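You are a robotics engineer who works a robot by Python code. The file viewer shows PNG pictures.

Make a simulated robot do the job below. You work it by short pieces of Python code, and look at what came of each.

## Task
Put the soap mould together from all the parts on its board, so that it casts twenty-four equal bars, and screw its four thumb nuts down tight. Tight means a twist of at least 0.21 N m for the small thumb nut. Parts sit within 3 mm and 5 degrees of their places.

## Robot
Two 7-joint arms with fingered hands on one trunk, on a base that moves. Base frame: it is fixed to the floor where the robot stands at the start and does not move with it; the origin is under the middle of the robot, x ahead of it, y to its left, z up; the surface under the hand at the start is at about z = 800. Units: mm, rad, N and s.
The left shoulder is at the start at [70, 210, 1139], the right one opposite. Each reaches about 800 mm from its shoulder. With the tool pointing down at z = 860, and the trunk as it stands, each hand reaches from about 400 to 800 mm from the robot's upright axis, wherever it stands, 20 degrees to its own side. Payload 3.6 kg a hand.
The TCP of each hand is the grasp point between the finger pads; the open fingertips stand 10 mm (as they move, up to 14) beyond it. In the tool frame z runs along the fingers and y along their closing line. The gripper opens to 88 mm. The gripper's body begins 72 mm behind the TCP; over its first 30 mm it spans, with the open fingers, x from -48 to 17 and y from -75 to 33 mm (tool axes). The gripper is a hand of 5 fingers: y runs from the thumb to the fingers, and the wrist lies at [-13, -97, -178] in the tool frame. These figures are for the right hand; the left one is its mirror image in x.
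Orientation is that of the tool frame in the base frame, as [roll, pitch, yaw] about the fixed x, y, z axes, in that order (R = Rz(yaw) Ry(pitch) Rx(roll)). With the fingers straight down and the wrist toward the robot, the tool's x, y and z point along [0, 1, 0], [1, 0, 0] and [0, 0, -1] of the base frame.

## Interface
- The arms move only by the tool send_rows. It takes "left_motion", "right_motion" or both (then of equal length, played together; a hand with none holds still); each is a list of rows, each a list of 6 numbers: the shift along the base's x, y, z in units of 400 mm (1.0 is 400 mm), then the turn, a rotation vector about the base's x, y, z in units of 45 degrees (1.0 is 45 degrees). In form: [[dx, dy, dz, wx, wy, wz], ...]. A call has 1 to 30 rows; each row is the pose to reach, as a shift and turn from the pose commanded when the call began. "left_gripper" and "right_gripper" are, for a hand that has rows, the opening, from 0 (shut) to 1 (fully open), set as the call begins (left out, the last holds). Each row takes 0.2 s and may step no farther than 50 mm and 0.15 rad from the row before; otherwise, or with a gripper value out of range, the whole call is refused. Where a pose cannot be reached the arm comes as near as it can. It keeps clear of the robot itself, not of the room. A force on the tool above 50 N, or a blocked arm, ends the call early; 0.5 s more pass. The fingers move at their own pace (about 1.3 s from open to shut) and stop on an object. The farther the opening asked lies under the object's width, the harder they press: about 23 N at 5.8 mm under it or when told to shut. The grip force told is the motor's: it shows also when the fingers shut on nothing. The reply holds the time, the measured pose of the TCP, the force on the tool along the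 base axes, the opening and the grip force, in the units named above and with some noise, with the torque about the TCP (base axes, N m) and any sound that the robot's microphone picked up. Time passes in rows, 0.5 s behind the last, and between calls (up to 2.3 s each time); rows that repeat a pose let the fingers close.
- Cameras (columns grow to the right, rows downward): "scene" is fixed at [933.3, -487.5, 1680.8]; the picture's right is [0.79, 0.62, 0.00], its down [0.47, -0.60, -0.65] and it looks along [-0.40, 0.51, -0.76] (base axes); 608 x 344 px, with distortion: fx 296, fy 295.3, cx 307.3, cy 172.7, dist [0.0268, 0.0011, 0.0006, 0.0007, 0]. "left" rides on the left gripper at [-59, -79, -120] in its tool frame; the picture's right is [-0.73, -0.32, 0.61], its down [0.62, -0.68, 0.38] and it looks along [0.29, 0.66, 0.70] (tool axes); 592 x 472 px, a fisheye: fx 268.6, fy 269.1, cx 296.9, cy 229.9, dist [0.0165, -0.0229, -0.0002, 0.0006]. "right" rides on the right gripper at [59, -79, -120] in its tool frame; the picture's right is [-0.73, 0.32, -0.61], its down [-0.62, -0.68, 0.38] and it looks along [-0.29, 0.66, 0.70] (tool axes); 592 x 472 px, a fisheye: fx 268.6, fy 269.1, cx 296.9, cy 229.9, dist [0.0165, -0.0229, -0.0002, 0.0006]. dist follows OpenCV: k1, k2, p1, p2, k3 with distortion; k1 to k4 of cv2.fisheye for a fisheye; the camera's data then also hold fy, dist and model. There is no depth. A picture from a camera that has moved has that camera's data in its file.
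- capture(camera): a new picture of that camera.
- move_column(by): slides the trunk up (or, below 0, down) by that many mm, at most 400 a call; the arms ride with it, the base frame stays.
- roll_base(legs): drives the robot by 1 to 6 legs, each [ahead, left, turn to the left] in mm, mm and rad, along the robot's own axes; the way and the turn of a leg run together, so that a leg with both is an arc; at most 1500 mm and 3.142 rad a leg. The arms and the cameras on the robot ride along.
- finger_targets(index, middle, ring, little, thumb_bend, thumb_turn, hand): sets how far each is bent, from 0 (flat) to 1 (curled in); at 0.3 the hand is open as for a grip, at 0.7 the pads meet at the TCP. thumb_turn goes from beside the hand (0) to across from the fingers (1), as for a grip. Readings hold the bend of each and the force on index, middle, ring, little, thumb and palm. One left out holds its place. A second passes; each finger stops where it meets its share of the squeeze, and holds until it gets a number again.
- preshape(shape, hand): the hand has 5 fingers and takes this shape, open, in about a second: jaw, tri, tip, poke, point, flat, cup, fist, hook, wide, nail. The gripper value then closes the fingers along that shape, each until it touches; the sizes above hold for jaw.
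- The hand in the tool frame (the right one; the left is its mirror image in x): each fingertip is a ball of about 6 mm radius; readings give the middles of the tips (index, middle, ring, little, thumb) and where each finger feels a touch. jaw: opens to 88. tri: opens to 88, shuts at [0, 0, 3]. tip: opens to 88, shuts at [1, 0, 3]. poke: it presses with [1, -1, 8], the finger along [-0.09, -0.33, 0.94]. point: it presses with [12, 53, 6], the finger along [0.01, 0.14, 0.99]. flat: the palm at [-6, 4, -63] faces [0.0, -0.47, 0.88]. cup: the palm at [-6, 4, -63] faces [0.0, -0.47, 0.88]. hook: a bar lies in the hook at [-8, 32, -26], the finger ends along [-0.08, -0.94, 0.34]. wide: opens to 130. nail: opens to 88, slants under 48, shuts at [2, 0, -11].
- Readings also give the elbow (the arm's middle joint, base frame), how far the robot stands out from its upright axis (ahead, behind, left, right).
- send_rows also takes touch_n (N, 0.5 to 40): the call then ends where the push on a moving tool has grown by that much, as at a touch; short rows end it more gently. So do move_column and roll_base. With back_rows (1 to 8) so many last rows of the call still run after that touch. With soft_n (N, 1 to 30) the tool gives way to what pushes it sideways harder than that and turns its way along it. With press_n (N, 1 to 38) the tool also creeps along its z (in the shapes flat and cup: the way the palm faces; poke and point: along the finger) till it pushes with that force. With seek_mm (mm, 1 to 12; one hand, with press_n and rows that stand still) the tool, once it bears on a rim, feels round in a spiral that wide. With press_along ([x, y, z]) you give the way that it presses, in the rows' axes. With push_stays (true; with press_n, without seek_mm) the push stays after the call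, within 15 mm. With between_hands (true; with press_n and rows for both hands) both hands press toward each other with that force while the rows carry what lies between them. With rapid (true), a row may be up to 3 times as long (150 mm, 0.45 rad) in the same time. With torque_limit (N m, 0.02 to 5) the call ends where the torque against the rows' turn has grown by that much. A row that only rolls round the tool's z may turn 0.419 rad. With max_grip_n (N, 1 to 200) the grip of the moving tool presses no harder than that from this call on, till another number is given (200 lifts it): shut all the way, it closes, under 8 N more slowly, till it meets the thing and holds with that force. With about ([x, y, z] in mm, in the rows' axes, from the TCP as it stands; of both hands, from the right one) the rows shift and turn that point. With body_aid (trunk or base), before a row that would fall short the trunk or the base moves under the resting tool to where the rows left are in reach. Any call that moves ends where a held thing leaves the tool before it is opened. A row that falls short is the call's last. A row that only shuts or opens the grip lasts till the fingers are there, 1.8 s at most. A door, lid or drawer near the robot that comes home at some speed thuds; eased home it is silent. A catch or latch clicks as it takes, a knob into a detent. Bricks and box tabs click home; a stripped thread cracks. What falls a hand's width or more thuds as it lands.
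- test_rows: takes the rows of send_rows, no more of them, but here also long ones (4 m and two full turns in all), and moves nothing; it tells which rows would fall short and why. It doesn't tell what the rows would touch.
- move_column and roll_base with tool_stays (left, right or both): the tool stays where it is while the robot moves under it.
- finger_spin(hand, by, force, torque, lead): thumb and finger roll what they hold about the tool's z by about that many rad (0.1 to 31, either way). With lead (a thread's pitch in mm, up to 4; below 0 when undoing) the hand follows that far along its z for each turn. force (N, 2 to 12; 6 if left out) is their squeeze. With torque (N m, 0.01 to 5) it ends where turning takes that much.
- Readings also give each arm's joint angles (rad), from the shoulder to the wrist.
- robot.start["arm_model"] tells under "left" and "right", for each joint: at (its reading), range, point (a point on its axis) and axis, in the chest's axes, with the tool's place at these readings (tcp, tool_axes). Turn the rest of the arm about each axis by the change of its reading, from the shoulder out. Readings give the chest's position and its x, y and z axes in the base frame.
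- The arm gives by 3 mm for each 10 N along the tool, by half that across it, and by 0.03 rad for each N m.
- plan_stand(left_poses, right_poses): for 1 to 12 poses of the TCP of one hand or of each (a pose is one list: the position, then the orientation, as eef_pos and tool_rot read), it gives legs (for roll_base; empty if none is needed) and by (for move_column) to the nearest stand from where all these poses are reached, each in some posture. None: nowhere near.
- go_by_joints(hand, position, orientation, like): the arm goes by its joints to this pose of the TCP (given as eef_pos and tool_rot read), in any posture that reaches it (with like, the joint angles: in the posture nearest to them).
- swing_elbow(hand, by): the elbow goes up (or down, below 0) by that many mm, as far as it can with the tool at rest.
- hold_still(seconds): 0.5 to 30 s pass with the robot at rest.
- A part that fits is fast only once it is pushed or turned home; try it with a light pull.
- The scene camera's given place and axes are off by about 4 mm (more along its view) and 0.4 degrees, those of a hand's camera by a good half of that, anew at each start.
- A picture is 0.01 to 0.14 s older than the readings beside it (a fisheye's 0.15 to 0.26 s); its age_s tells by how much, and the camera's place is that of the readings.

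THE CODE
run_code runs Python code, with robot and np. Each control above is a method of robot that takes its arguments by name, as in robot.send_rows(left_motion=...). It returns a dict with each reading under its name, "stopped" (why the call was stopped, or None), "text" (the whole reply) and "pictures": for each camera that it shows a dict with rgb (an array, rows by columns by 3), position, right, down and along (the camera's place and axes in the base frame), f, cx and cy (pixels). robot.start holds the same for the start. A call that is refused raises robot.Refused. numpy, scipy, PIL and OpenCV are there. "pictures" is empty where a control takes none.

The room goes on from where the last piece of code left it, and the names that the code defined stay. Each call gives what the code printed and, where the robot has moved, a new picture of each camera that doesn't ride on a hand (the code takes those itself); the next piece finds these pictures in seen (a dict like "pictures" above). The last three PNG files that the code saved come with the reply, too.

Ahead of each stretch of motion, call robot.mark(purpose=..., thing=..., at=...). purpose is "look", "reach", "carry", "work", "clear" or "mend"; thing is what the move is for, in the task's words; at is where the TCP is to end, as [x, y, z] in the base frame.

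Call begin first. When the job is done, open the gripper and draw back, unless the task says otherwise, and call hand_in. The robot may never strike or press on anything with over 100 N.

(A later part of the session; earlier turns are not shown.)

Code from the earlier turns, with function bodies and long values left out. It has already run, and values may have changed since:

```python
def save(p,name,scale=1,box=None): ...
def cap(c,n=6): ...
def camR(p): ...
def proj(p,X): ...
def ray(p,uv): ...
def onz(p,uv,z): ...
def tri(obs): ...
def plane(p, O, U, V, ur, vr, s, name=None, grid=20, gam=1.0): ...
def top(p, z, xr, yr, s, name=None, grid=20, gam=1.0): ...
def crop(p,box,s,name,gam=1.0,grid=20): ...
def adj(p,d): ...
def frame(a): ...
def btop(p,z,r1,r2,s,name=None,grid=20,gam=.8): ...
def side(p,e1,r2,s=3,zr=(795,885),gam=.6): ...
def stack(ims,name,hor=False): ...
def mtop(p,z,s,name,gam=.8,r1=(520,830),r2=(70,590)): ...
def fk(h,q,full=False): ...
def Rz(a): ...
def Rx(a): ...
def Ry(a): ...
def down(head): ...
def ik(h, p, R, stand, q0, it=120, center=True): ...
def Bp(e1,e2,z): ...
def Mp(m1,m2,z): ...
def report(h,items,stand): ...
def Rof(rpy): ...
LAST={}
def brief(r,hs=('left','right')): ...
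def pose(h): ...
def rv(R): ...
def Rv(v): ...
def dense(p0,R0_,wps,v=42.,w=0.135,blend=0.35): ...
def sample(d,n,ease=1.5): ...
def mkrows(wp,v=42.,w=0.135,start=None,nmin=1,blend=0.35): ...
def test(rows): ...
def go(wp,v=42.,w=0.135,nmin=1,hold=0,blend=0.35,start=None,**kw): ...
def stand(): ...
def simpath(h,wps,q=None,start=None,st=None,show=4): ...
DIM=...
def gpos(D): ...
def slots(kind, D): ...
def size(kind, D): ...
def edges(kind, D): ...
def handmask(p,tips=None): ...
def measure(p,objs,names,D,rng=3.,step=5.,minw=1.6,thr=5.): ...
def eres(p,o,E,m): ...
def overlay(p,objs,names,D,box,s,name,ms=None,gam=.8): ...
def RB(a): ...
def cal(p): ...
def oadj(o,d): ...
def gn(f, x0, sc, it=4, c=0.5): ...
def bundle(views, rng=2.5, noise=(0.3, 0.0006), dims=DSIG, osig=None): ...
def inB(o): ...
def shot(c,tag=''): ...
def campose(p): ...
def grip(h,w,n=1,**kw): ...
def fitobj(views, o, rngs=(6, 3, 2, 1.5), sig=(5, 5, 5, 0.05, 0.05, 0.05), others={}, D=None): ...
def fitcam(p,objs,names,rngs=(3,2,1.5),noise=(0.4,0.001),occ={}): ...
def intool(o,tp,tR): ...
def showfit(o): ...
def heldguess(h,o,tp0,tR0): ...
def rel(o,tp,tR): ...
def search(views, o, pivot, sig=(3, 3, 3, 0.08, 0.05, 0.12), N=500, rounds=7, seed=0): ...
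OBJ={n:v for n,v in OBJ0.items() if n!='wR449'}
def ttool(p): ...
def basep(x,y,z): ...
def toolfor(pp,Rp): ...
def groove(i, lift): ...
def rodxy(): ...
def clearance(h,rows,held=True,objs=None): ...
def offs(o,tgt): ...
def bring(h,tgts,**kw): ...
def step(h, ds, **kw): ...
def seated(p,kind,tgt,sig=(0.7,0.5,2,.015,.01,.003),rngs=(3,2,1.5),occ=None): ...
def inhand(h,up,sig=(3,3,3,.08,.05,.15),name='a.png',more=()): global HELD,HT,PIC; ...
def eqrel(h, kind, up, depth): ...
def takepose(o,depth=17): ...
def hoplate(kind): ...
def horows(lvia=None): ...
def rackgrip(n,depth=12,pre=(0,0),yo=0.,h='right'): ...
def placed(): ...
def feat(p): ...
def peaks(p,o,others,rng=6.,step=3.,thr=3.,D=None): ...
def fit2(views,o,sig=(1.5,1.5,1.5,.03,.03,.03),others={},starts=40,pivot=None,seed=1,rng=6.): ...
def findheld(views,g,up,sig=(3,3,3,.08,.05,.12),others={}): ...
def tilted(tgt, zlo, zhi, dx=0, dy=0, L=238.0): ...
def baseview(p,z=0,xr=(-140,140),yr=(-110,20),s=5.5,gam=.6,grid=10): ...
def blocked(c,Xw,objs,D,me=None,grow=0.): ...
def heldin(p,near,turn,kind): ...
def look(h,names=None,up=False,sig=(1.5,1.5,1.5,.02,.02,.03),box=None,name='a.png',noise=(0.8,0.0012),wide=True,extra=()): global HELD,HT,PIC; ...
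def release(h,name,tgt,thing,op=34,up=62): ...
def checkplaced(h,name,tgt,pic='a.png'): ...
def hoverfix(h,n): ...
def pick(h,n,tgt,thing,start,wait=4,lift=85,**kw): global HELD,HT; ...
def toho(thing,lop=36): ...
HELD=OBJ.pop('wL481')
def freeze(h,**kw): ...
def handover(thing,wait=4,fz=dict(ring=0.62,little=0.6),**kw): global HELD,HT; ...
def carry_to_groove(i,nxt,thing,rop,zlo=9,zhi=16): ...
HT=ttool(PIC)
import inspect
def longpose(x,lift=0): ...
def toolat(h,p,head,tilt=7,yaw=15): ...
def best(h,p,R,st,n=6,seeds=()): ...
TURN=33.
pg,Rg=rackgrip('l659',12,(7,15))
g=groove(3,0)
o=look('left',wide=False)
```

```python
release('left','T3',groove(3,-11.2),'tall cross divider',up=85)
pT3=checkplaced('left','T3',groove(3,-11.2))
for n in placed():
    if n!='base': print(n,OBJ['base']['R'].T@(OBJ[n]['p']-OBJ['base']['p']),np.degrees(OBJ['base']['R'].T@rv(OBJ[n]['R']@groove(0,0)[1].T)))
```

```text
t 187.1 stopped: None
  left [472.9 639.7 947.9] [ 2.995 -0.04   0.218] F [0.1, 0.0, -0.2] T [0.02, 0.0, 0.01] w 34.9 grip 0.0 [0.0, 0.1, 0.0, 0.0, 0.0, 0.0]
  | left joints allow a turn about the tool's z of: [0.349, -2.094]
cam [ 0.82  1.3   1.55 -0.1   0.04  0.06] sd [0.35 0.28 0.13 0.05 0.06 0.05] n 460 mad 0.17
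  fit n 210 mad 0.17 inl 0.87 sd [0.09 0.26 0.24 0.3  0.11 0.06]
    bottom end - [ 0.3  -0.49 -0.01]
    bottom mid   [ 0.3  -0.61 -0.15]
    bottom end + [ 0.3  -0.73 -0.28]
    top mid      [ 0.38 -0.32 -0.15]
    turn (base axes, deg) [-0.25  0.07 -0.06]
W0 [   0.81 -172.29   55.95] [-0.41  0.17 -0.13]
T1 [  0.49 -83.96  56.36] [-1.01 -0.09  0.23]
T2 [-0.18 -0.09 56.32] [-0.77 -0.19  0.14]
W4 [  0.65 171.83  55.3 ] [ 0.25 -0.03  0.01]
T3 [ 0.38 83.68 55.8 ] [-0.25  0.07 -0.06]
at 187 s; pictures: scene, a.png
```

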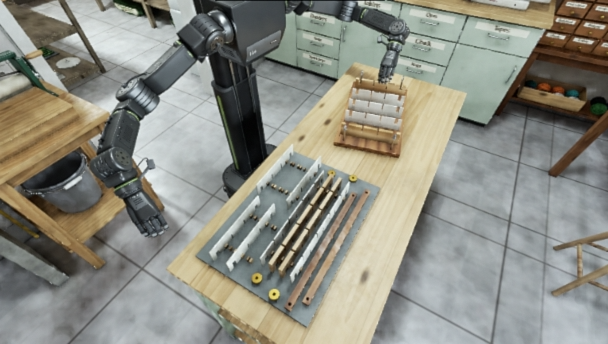

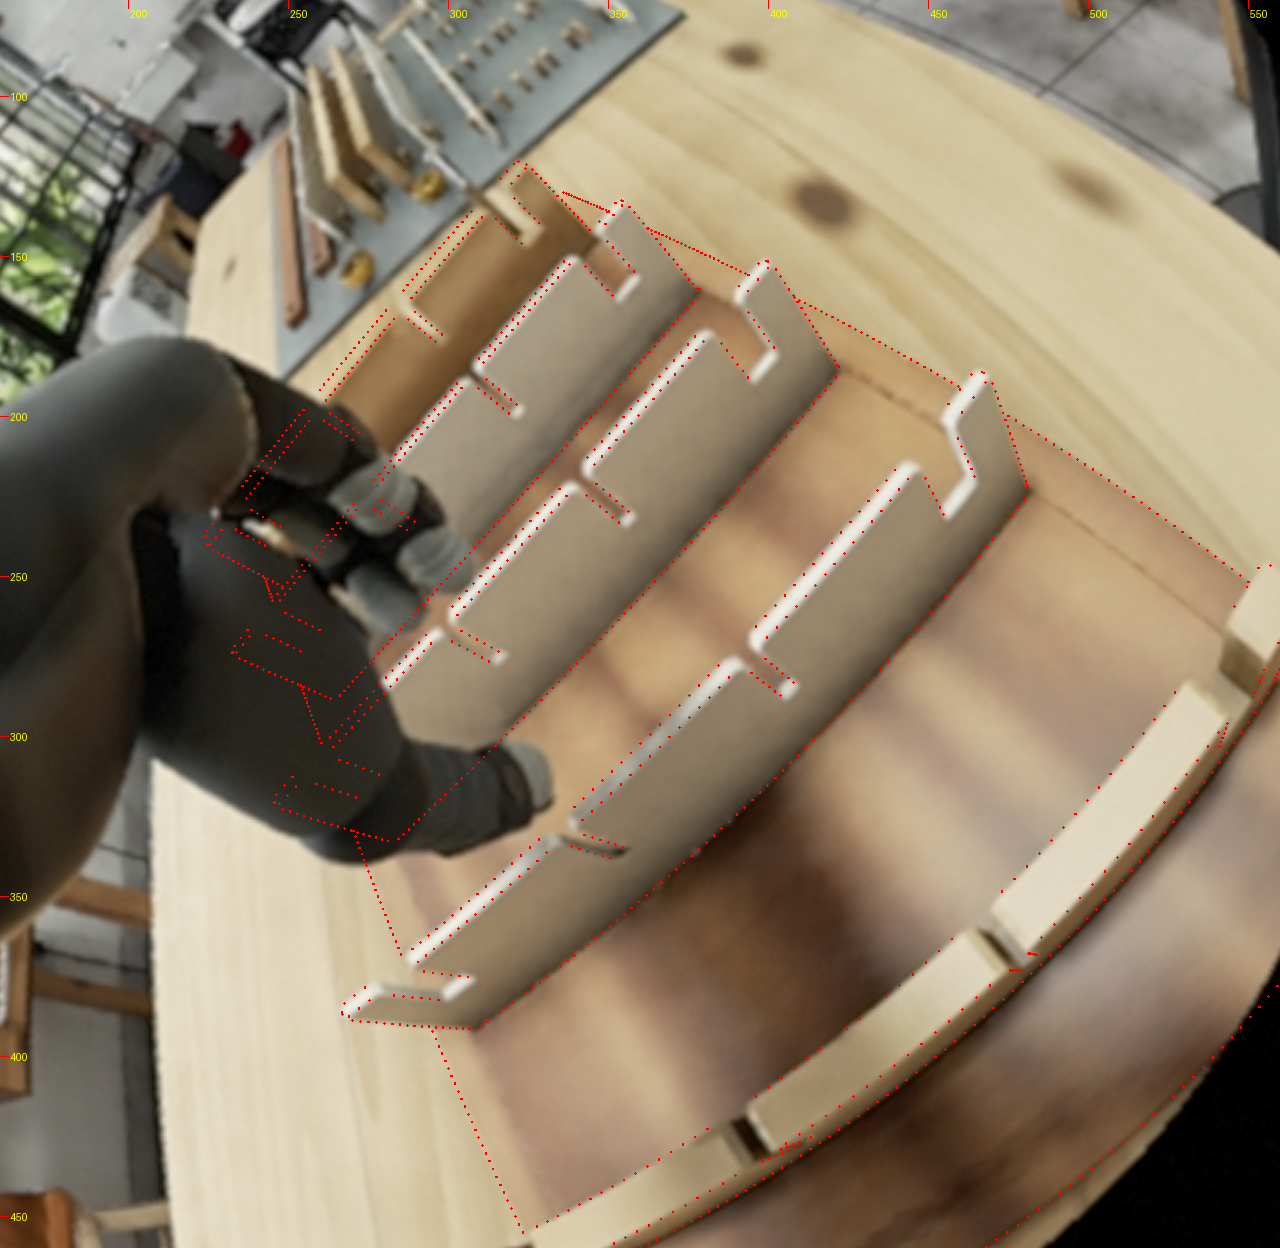

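```python
robot.mark(purpose='reach',thing='long divider',at=list(pg+[0,0,100]))
r=robot.roll_base(legs=[[0,0,float(np.radians(TURN))]]);brief(r);print(stand(),r['robot x, y, heading'],r['right_joint angles'])
p=hoverfix('right','l659');PIC=p
overlay(cal(p),OBJ,[k for k in OBJ if OBJ[k].get('rack')],DIM,(0,0,592,472),2.2,'a.png')
```

```text
t 189.2 stopped: None
  left [216.3 865.4 948.7] [ 2.993 -0.038  0.793] F [0.6, 0.3, 0.5] T [0.03, 0.0, -0.03] w 34.9 grip 0.1 [0.1, 0.0, 0.1, 0.1, 0.0, 0.0]
  right [674.1 -71.8 948.3] [3.017 0.012 1.977] F [0.6, -0.3, 0.6] T [0.01, -0.01, 0.03] w 19.0 grip 0.1 [0.0, 0.0, 0.1, 0.0, 0.0, 0.1]
(-32.9, 319.4, np.float64(32.82714400381622), 1211.0) [-35.8, 319.2, 0.575] [-0.389, 1.173, 0.684, 1.126, 1.534, -0.969, -0.621]
cam [-1.23 -2.    0.03  0.07 -0.07 -0.04] sd [0.23 0.24 0.15 0.05 0.05 0.04] n 935 mad 0.15
at 189 s; pictures: scene, a.png
```

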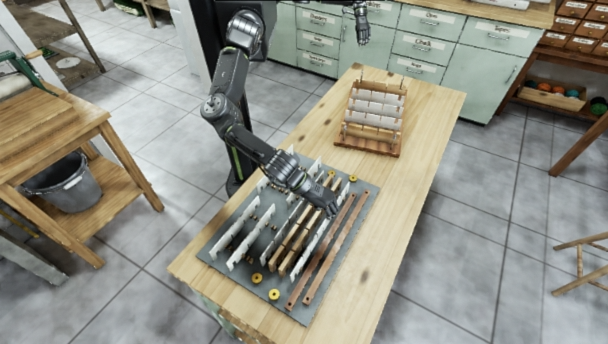

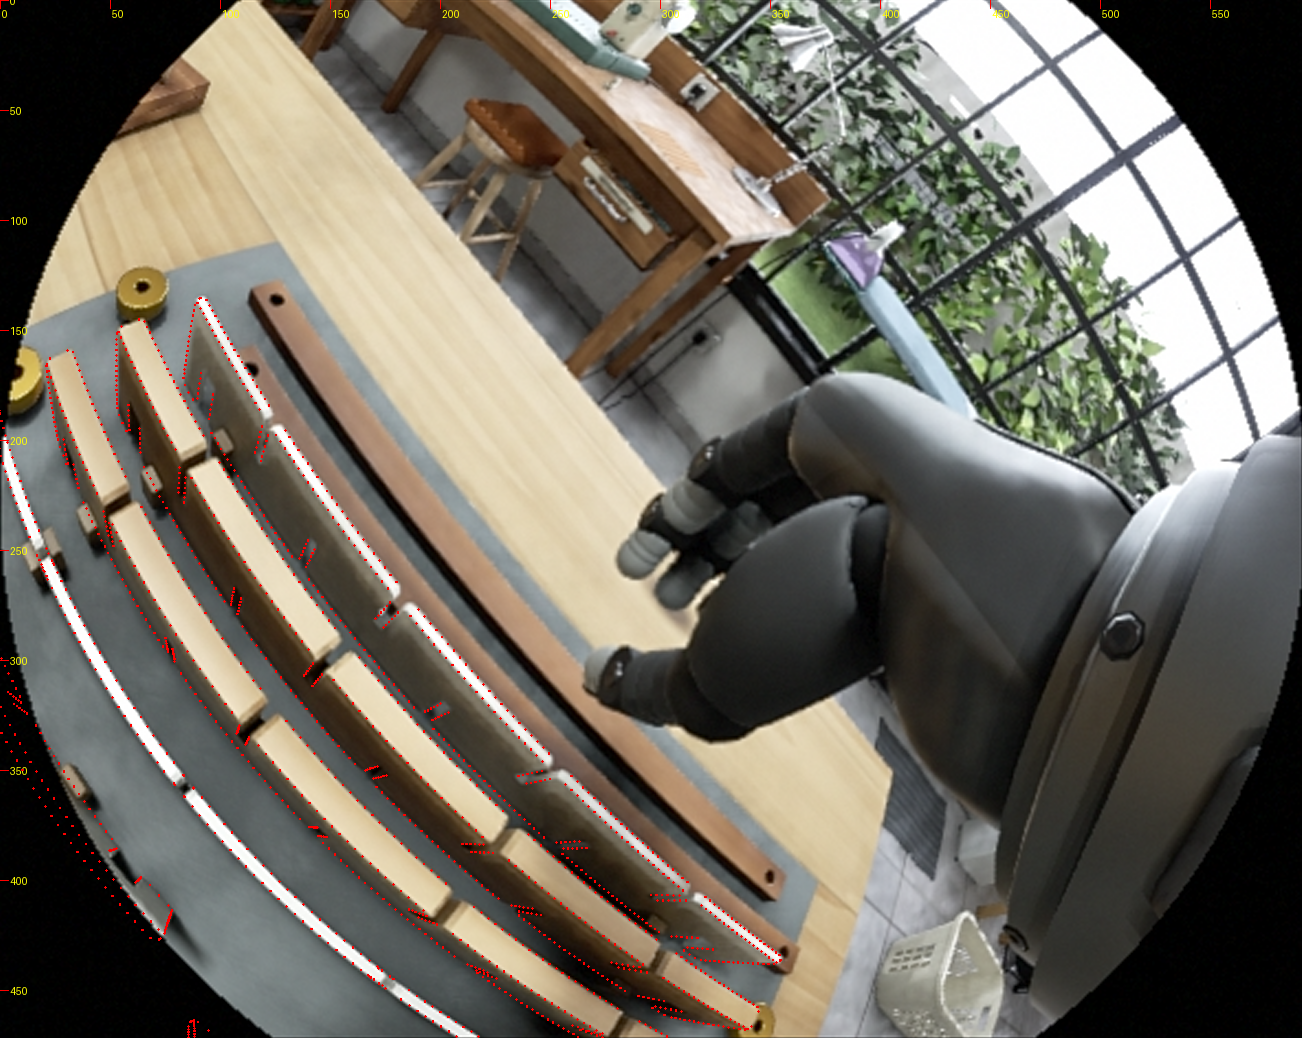

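```python
RBAR=p
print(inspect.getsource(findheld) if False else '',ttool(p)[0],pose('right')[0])
def picklong(n,thing,start,depth=13,pre=(8,11),off=20,fz=dict(ring=.62,little=.6),wait=4,lift=85,yo=0,**kw):
    global HELD,HT
    h='right';pg,Rg=rackgrip(n,depth,pre,yo);pg=pg+OBJ[n]['R'][:,0]*off;tgt=(pg,Rg)
    robot.mark(purpose='reach',thing=thing,at=list(pg))
    if start[0][2]-pg[2]>45:
        r=go({h:[(pg+[0,0,28],Rg)]},v=25,start={h:start});start=(pg+[0,0,28],Rg)
    r=go({h:[(pg+[0,0,18],Rg),tgt]},v=12,touch_n=4,start={h:start})
    if r['stopped']: return False
    r=grip(h,0,n=wait,**kw)
    if r[h+'_finger forces'][4]<5: print('weak');return False
    if fz: r=freeze(h,**fz)
    HELD=OBJ.pop(n);HT=tgt
    p,R=pose(h);robot.mark(purpose='carry',thing=thing,at=list(p+[0,0,lift]))
    r=go({h:[(p+[0,0,lift],None)]},v=22,hold=2);print(r[h+'_fingertips'])
    return True
L659=dict(OBJ['l659'])
if picklong('l659','long divider',ttool(p),max_grip_n=20):
    o=inhand('right',True,sig=(2,2,2,.06,.08,.08))
```

```text
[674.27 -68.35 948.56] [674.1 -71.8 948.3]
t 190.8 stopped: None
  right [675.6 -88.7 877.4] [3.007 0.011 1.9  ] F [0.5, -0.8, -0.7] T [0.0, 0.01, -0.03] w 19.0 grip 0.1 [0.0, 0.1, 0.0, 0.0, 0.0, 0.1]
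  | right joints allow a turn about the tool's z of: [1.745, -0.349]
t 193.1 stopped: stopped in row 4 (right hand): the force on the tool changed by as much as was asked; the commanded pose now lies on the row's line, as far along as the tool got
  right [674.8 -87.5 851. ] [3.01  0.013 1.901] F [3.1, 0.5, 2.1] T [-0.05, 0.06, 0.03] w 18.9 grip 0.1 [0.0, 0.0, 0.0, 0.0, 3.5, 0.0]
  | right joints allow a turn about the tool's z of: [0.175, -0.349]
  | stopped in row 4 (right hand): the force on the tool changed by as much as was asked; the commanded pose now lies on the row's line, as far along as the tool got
at 193 s; pictures: scene
```

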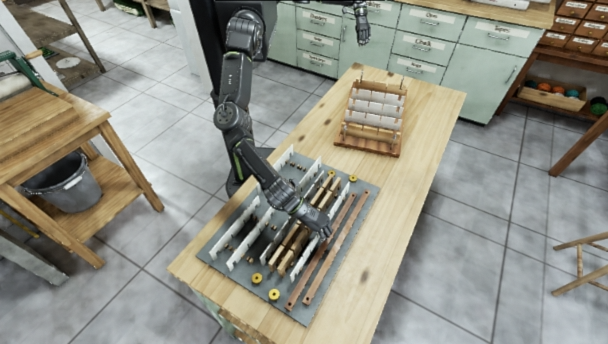

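```python
print(LAST['right_touch'],LAST['right_fingertips'])
p=hoverfix('right','l659');print(ttool(p)[0])
overlay(cal(p),OBJ,[k for k in OBJ if OBJ[k].get('rack')],DIM,(100,130,440,460),3.6,'a.png')
```

```text
[None, None, None, None, [2.0, -30.6, -15.6]] [[4.5, 16.2, 4.2], [-10.1, 16.0, 4.1], [-22.5, 17.3, -0.4], [-35.8, 17.8, -9.9], [0.6, -14.7, 1.5]]
cam [ 0.04 -0.53 -0.03  0.02 -0.06  0.04] sd [0.14 0.16 0.08 0.05 0.05 0.02] n 437 mad 0.21
[675.92 -86.64 850.06]
at 193 s; pictures: a.png
```

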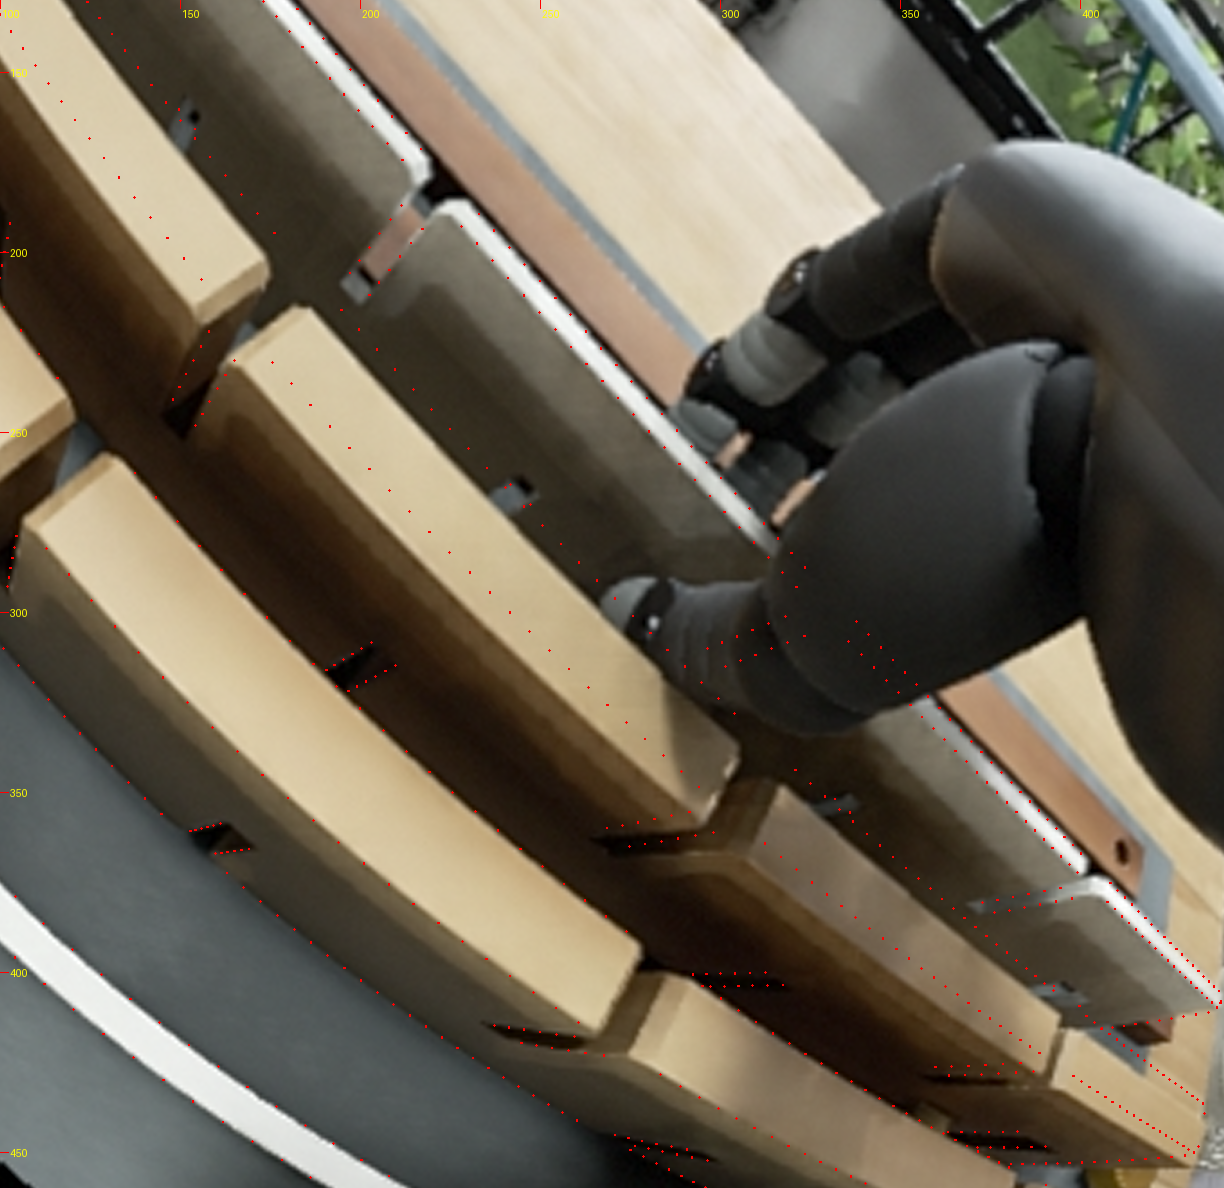

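```python
def closelift(n,thing,start,fz=dict(ring=.62,little=.6),wait=4,lift=85,**kw):
    global HELD,HT
    h='right';robot.mark(purpose='reach',thing=thing,at=list(start[0]))
    r=grip(h,0,n=wait,**kw)
    if r[h+'_finger forces'][4]<5: print('weak');return False
    if fz: r=freeze(h,**fz)
    HELD=OBJ.pop(n);HT=start
    p,R=pose(h);robot.mark(purpose='carry',thing=thing,at=list(p+[0,0,lift]))
    r=go({h:[(p+[0,0,lift],None)]},v=22,hold=2);print(r[h+'_fingertips'])
    return True
if closelift('l659','long divider',ttool(p),max_grip_n=20):
    o=inhand('right',True,sig=(2,2,2,.06,.08,.08))
```

```text
t 194.6 stopped: None
  right [675.3 -88.4 851.5] [3.007 0.012 1.899] F [-0.1, 0.1, 0.7] T [-0.01, 0.03, 0.0] w 0.0 grip 20.2 [11.7, 3.6, 2.7, 0.2, 18.2, 0.0]
  | right joints allow a turn about the tool's z of: [0.175, -0.349]
  tips [[6.0, 5.9, 4.7], [-10.6, 4.4, 2.1], [-23.0, 0.8, 1.0], [-35.8, 1.3, -9.9], [1.2, -6.1, 2.2]]
t 195.5 stopped: None
  right [675.5 -88.4 851.6] [3.008 0.012 1.899] F [0.2, -0.4, -0.1] T [0.01, 0.02, -0.05] w 0.0 grip 15.0 [9.3, 5.3, 0.1, 0.0, 14.7, 0.0]
  tips [[4.5, 6.1, 5.0], [-9.5, 4.8, 2.7], [-23.4, 13.3, 3.4], [-35.3, 12.5, -10.5], [1.4, -4.6, 1.6]] [0.67, 0.71, 0.62, 0.66, 0.7, 1.0]
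t 197.2 stopped: None
  right [674.5 -89.5 937.9] [3.006 0.012 1.899] F [0.2, -0.5, -0.6] T [-0.03, -0.01, 0.0] w 0.0 grip 15.1 [9.5, 5.5, 0.1, 0.1, 14.9, 0.0]
  | right joints allow a turn about the tool's z of: [1.571, -0.524]
[[3.1, 7.3, 3.8], [-9.5, 4.8, 2.7], [-23.4, 13.3, 3.4], [-35.6, 14.9, -9.8], [0.4, -4.8, 1.3]]
  fit n 429 mad 0.12 inl 0.90 sd [0.07 0.07 0.07 0.08 0.03 0.03]
  scores [np.float64(0.81), np.float64(0.79)]
  in tool: near edge [ 21.41   9.89 -11.45] turn deg [11.4  -3.43 11.94]
at 197 s; pictures: scene, a.png
```

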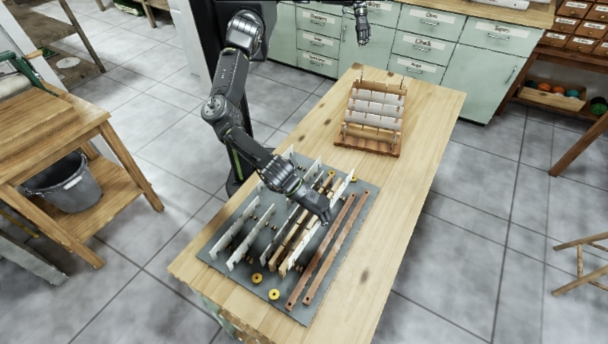

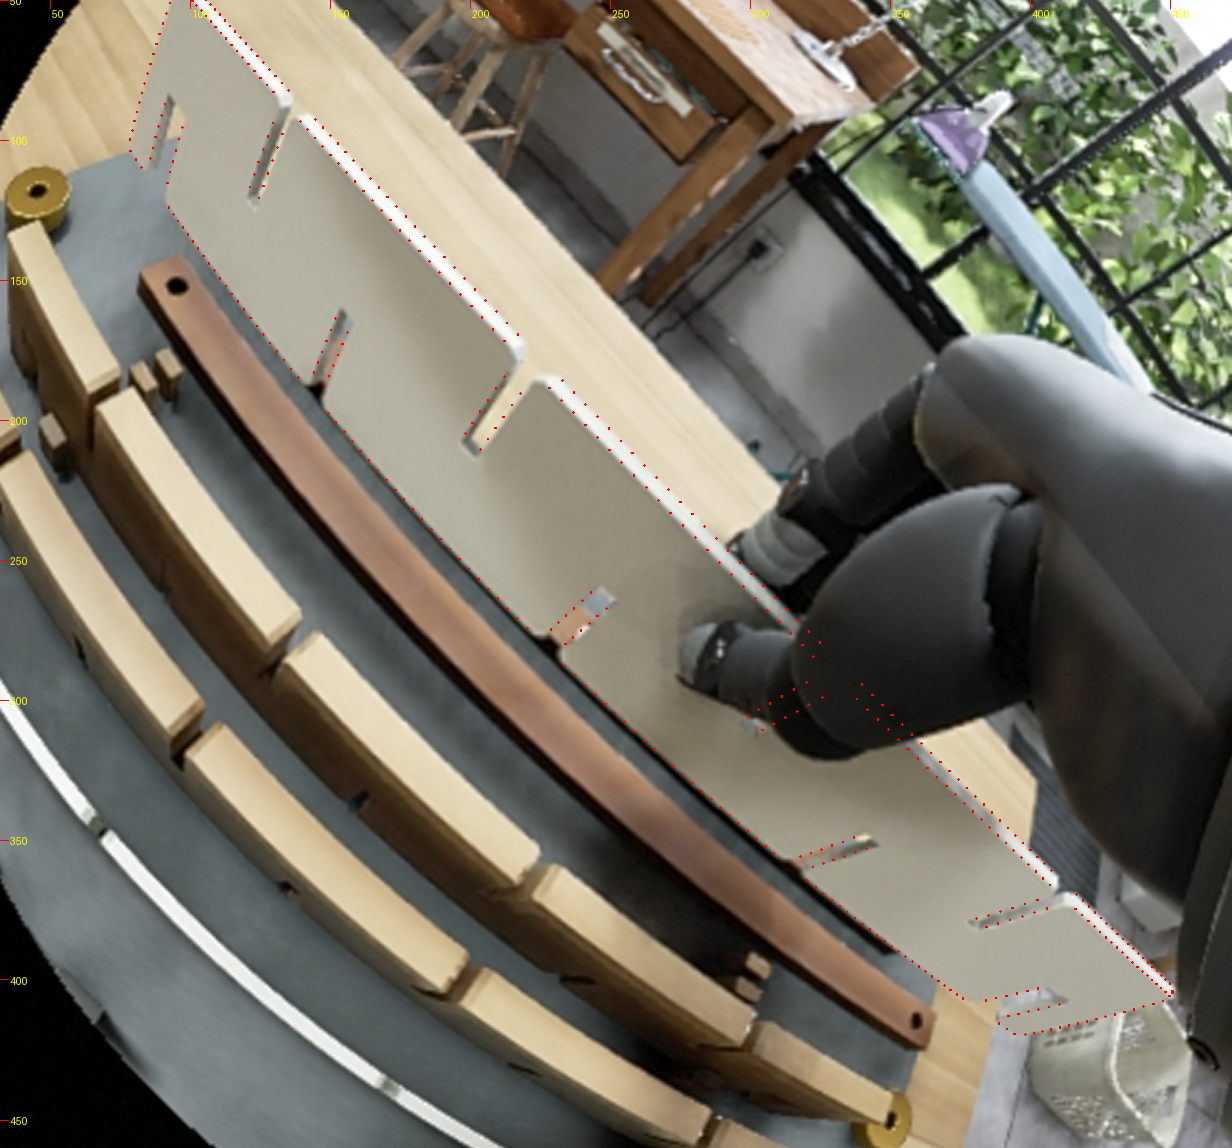

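```python
RBAR2=PIC
def carrylong(x,thing,hz=68,extra=None):
    h='right';p,R=pose(h)
    pb,Rb_=toolfor(*longpose(x,hz));pa,Ra_=toolfor(*longpose(x,112))
    for f,z in [(.35,985),(.5,990)]:
        m=p+(pa-p)*f;m[2]=z
        rows=mkrows({h:[(m,Rv(rv(Ra_@R.T)*f)@R),(pa,Ra_),(pb,Rb_)]},v=36,w=.1)
        t=robot.test_rows(**rows)['text'];print(len(rows[h+'_motion']),t.split('\n')[0][:200])
        if 'every row is in reach' in t:break
    c=clearance(h,rows)
    if 'every row is in reach' in t and min(c[:-2])>10:
        robot.mark(purpose='carry',thing=thing,at=list(pb))
        for k in rows: rows[k]+=[rows[k][-1]]*3
        r=robot.send_rows(**rows);brief(r,[h]);print(r['right_fingertips'],r['right_joint angles']);return True
def offl(o,tgt):
    pp,Rp=tgt;L,t,H=size(o['kind'],DIM);Rb=OBJ['base']['R']
    for nm,x,z in (('left  bottom',-172,0),('mid   bottom',0,0),('right bottom',172,0),('mid   top   ',0,H)):
        print('   ',nm,Rb.T@(o['p']+o['R']@[x,0,z]-pp-Rp@[x,0,z]))
    print('    turn (mould axes, deg)',np.degrees(Rb.T@rv(o['R']@Rp.T)))
if carrylong(31.4,'long divider'):
    o=look('right',up=True,sig=(2,2,2,.05,.05,.06),box=(20,20,480,460));offl(o,longpose(31.4))
```

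```text
21 every row is in reach
clearance [35, 38, 44, 52, 60, 68, 73, 55, 53, 54, 53, 54, 54, 53, 54, 54, 54, 53, 46, 18, 9]
t 202.5 stopped: None
  right [536.4 554.4 933.2] [ 2.938 -0.033  2.173] F [-0.3, -0.5, -1.0] T [-0.05, -0.01, 0.0] w 0.0 grip 16.2 [10.2, 5.3, 0.0, 0.0, 15.4, 0.1]
  | right joints allow a turn about the tool's z of: [0.175, -2.269]
[[2.8, 8.6, 5.2], [-9.5, 4.8, 2.7], [-23.4, 13.3, 3.4], [-35.6, 14.9, -9.8], [0.6, -3.8, 1.4]] [0.773, 0.518, -0.885, 1.749, 0.295, -1.258, 0.888]
  fit n 424 mad 0.12 inl 0.91 sd [0.07 0.06 0.06 0.08 0.03 0.03]
  scores [np.float64(0.82), np.float64(0.82)]
cam [-1.41  0.58  0.92 -0.05  0.01 -0.04] sd [0.18 0.18 0.16 0.05 0.05 0.05] n 270 mad 0.28
  fit n 426 mad 0.12 inl 0.90 sd [0.07 0.07 0.06 0.08 0.03 0.03]
  in tool: near edge [ 21.88  10.93 -10.02] turn deg [11.43 -5.78 13.1 ]
    left  bottom [ 6.14  1.48 56.69]
    mid   bottom [ 2.26  1.71 64.66]
    right bottom [-1.62  1.94 72.63]
    mid   top    [ 2.07  4.27 64.6 ]
    turn (mould axes, deg) [-2.66 -0.22 -1.29]
at 203 s; pictures: scene, a.png
```

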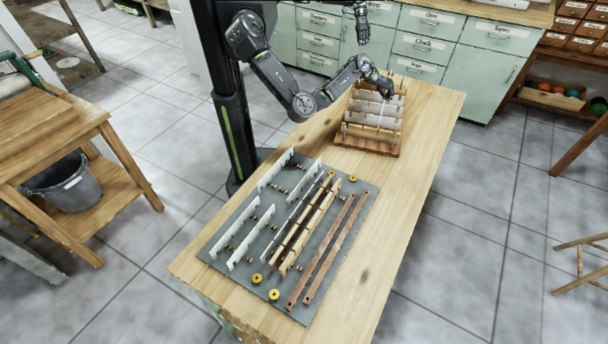

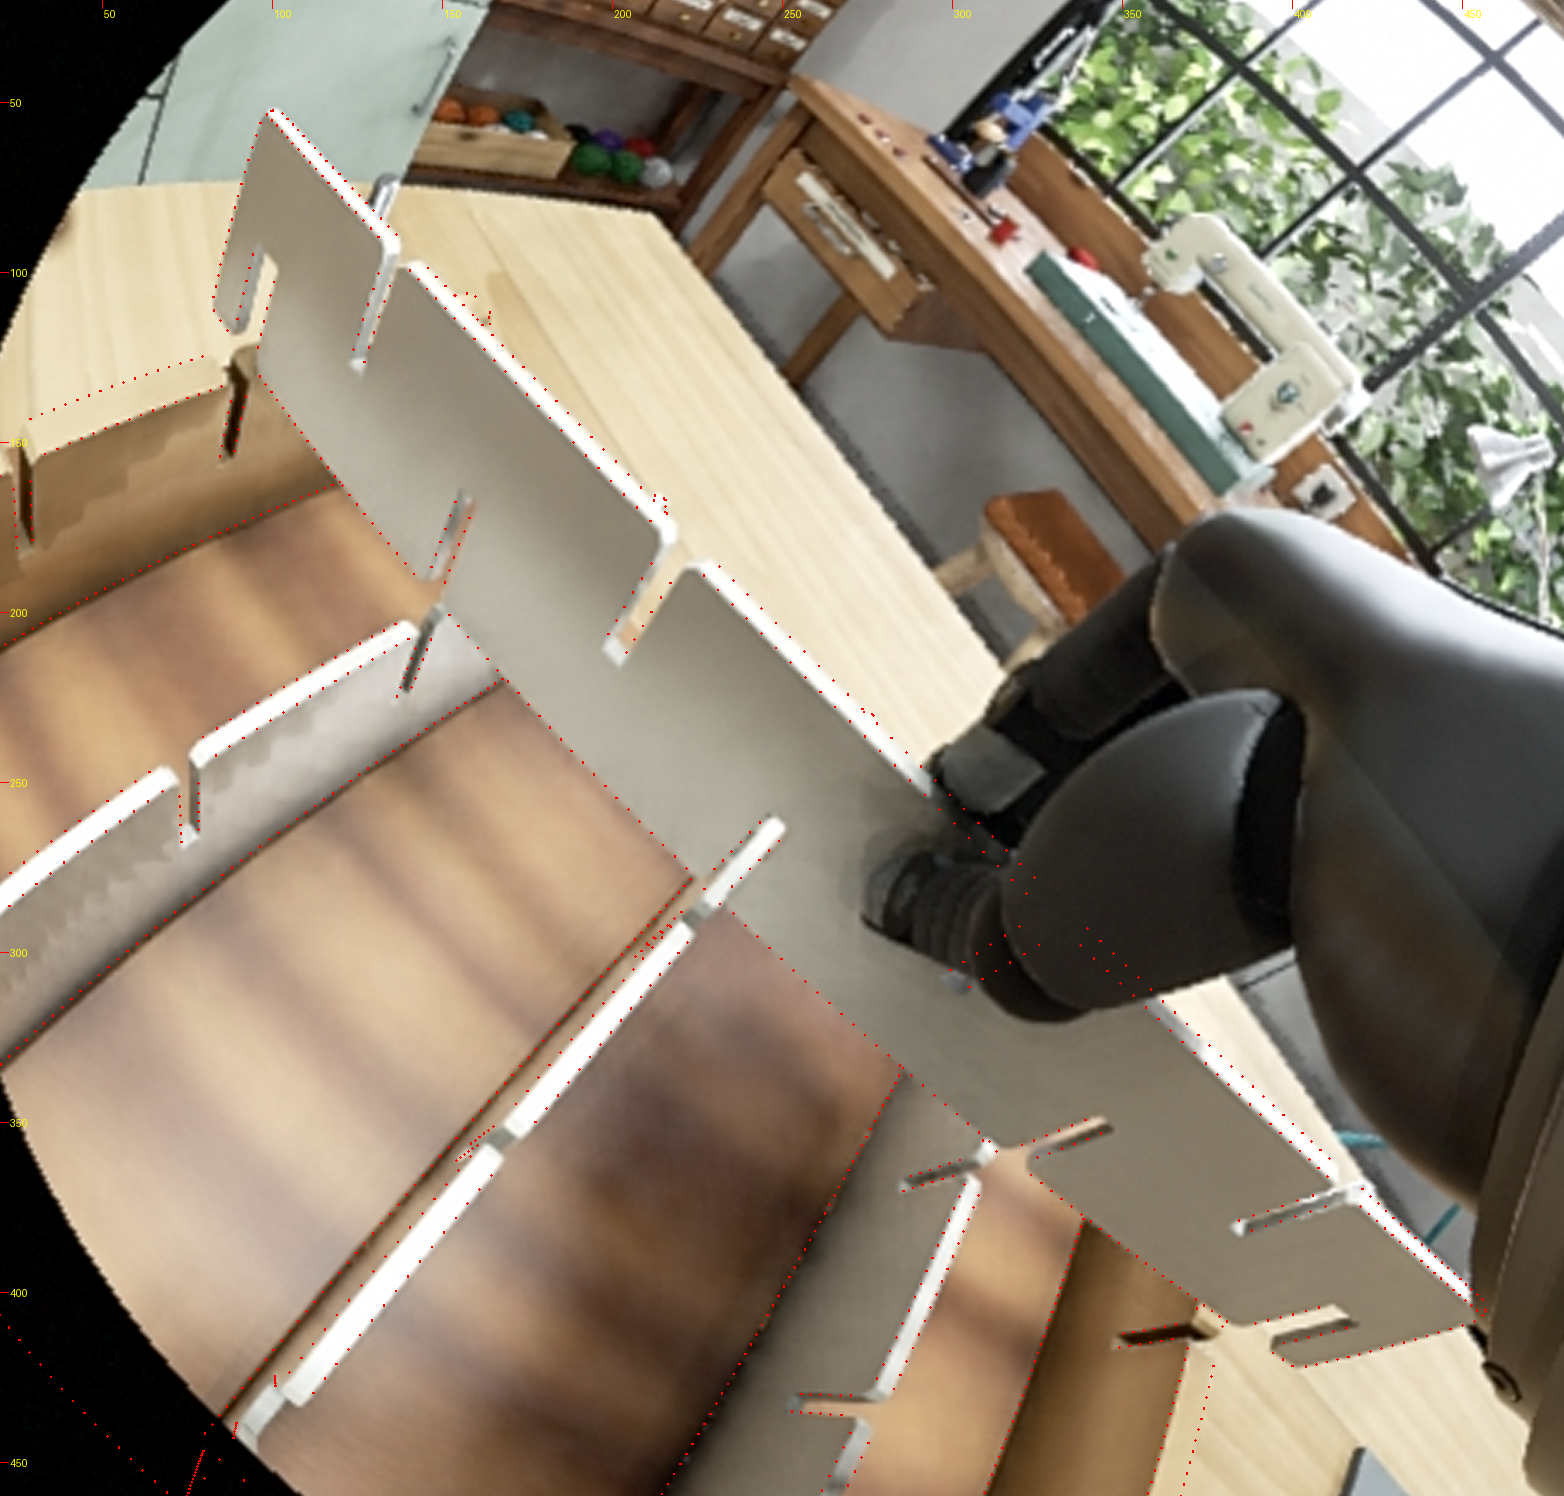

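```python
def lp(x,z,roll=0.,dy=0.,yaw=0.):
    pp,Rp=longpose(x,z);Rb=OBJ['base']['R'];return pp+Rb[:,1]*dy,Rv(Rb[:,2]*np.radians(yaw))@Rv(Rb[:,0]*np.radians(roll))@Rp
robot.mark(purpose='carry',thing='long divider',at=list(toolfor(*longpose(31.4))[0]))
r=bring('right',[lp(31.4,61,.3),lp(31.4,44,.6)],v=3.5,w=.018,hold=2,touch_n=4)
o=look('right',up=True,wide=False,sig=(1.5,1.5,1.5,.03,.03,.03),box=(20,20,480,460));offl(o,longpose(31.4))
```

```text
t 205.1 stopped: None
  right [537.4 548.8 909.9] [ 2.925 -0.09   2.199] F [0.0, 0.5, -1.1] T [-0.05, -0.01, -0.02] w 0.0 grip 15.5 [10.2, 5.3, 0.1, 0.0, 15.5, 0.0]
  | right joints allow a turn about the tool's z of: [0.349, -2.269]
cam [-1.89  0.14  1.29 -0.1   0.08 -0.03] sd [0.17 0.16 0.15 0.05 0.05 0.04] n 246 mad 0.25
  fit n 396 mad 0.12 inl 0.92 sd [0.07 0.07 0.07 0.09 0.03 0.03]
  in tool: near edge [ 21.82  10.71 -10.1 ] turn deg [10.63 -5.94 13.09]
    left  bottom [ 0.69 -0.38 45.71]
    mid   bottom [ 0.69 -0.37 43.95]
    right bottom [ 0.68 -0.36 42.2 ]
    mid   top    [-0.25 -0.93 43.94]
    turn (mould axes, deg) [ 0.58 -0.98 -0.01]
at 205 s; pictures: scene, a.png
```

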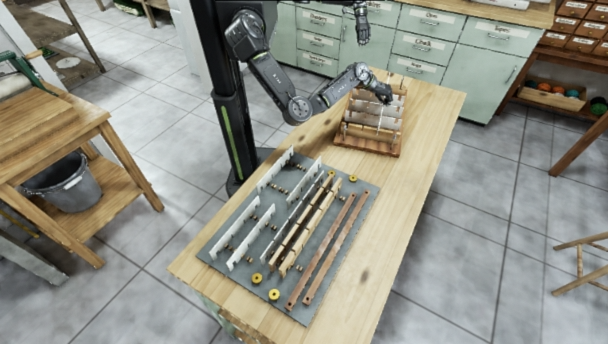

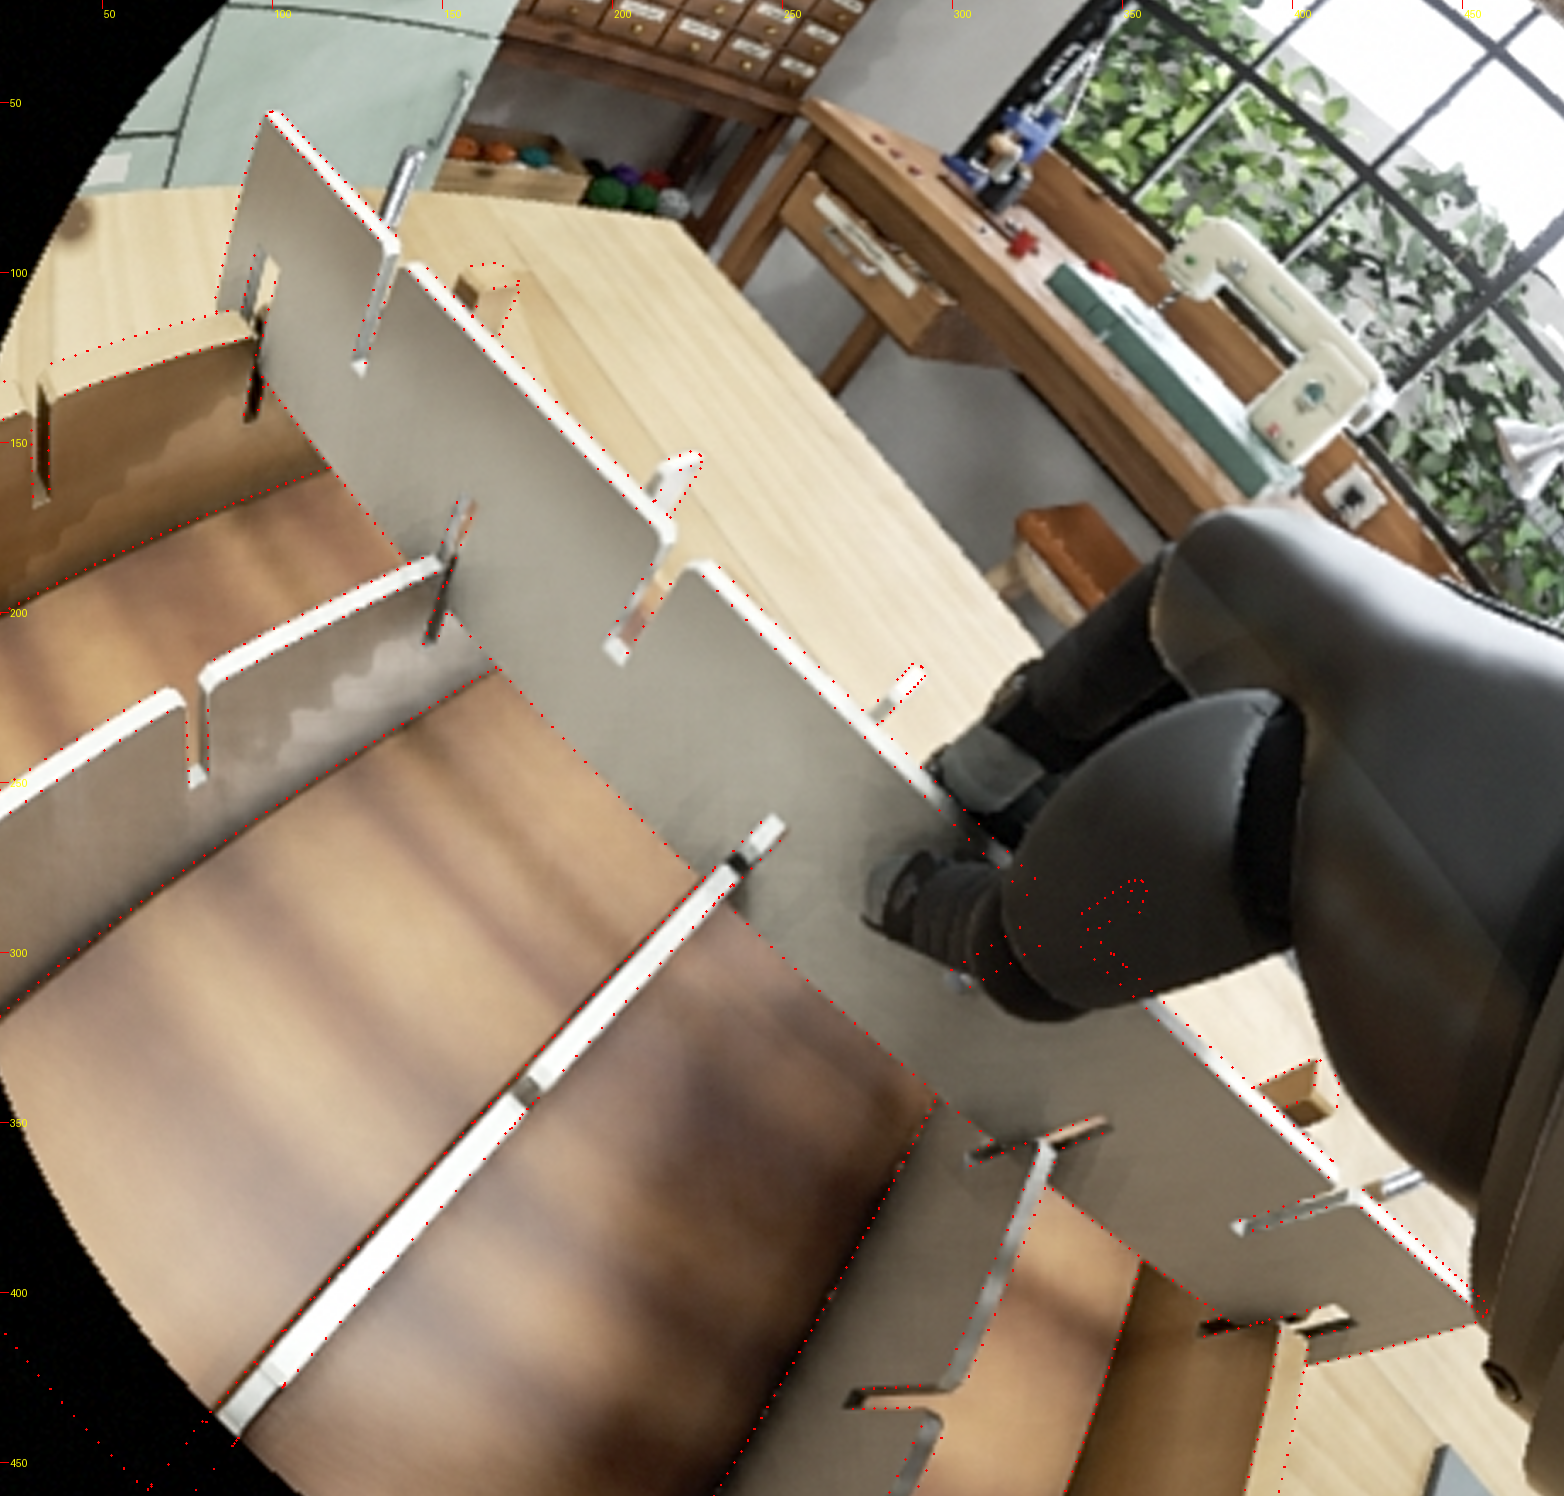

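```python
r=bring('right',[lp(31.3,33),lp(31.3,-1.5)],v=3.5,w=.015,hold=1,touch_n=5)
o=look('right',up=True,wide=False,sig=(1.5,1.5,1.5,.03,.03,.03),box=(20,20,480,460));offl(o,longpose(31.4))
```

```text
t 208.5 stopped: None
  right [535.7 548.3 866.1] [ 2.942 -0.086  2.196] F [0.3, 0.4, 2.8] T [-0.01, 0.0, -0.02] w 0.0 grip 16.5 [11.1, 5.6, 0.1, 0.0, 15.9, 0.1]
  | right joints allow a turn about the tool's z of: [0.524, -2.094]
cam [-1.68  0.04  1.08 -0.12  0.09  0.05] sd [0.13 0.12 0.13 0.04 0.04 0.03] n 335 mad 0.26
  fit n 265 mad 0.09 inl 0.95 sd [0.09 0.1  0.09 0.11 0.04 0.05]
  in tool: near edge [21.89 11.21 -9.98] turn deg [11.28 -6.24 13.17]
    left  bottom [ 1.1  -0.2  -0.39]
    mid   bottom [ 0.75 -0.2  -0.03]
    right bottom [ 0.4  -0.2   0.32]
    mid   top    [ 1.16 -0.09 -0.03]
    turn (mould axes, deg) [-0.12  0.43 -0.12]
at 209 s; pictures: scene, a.png
```

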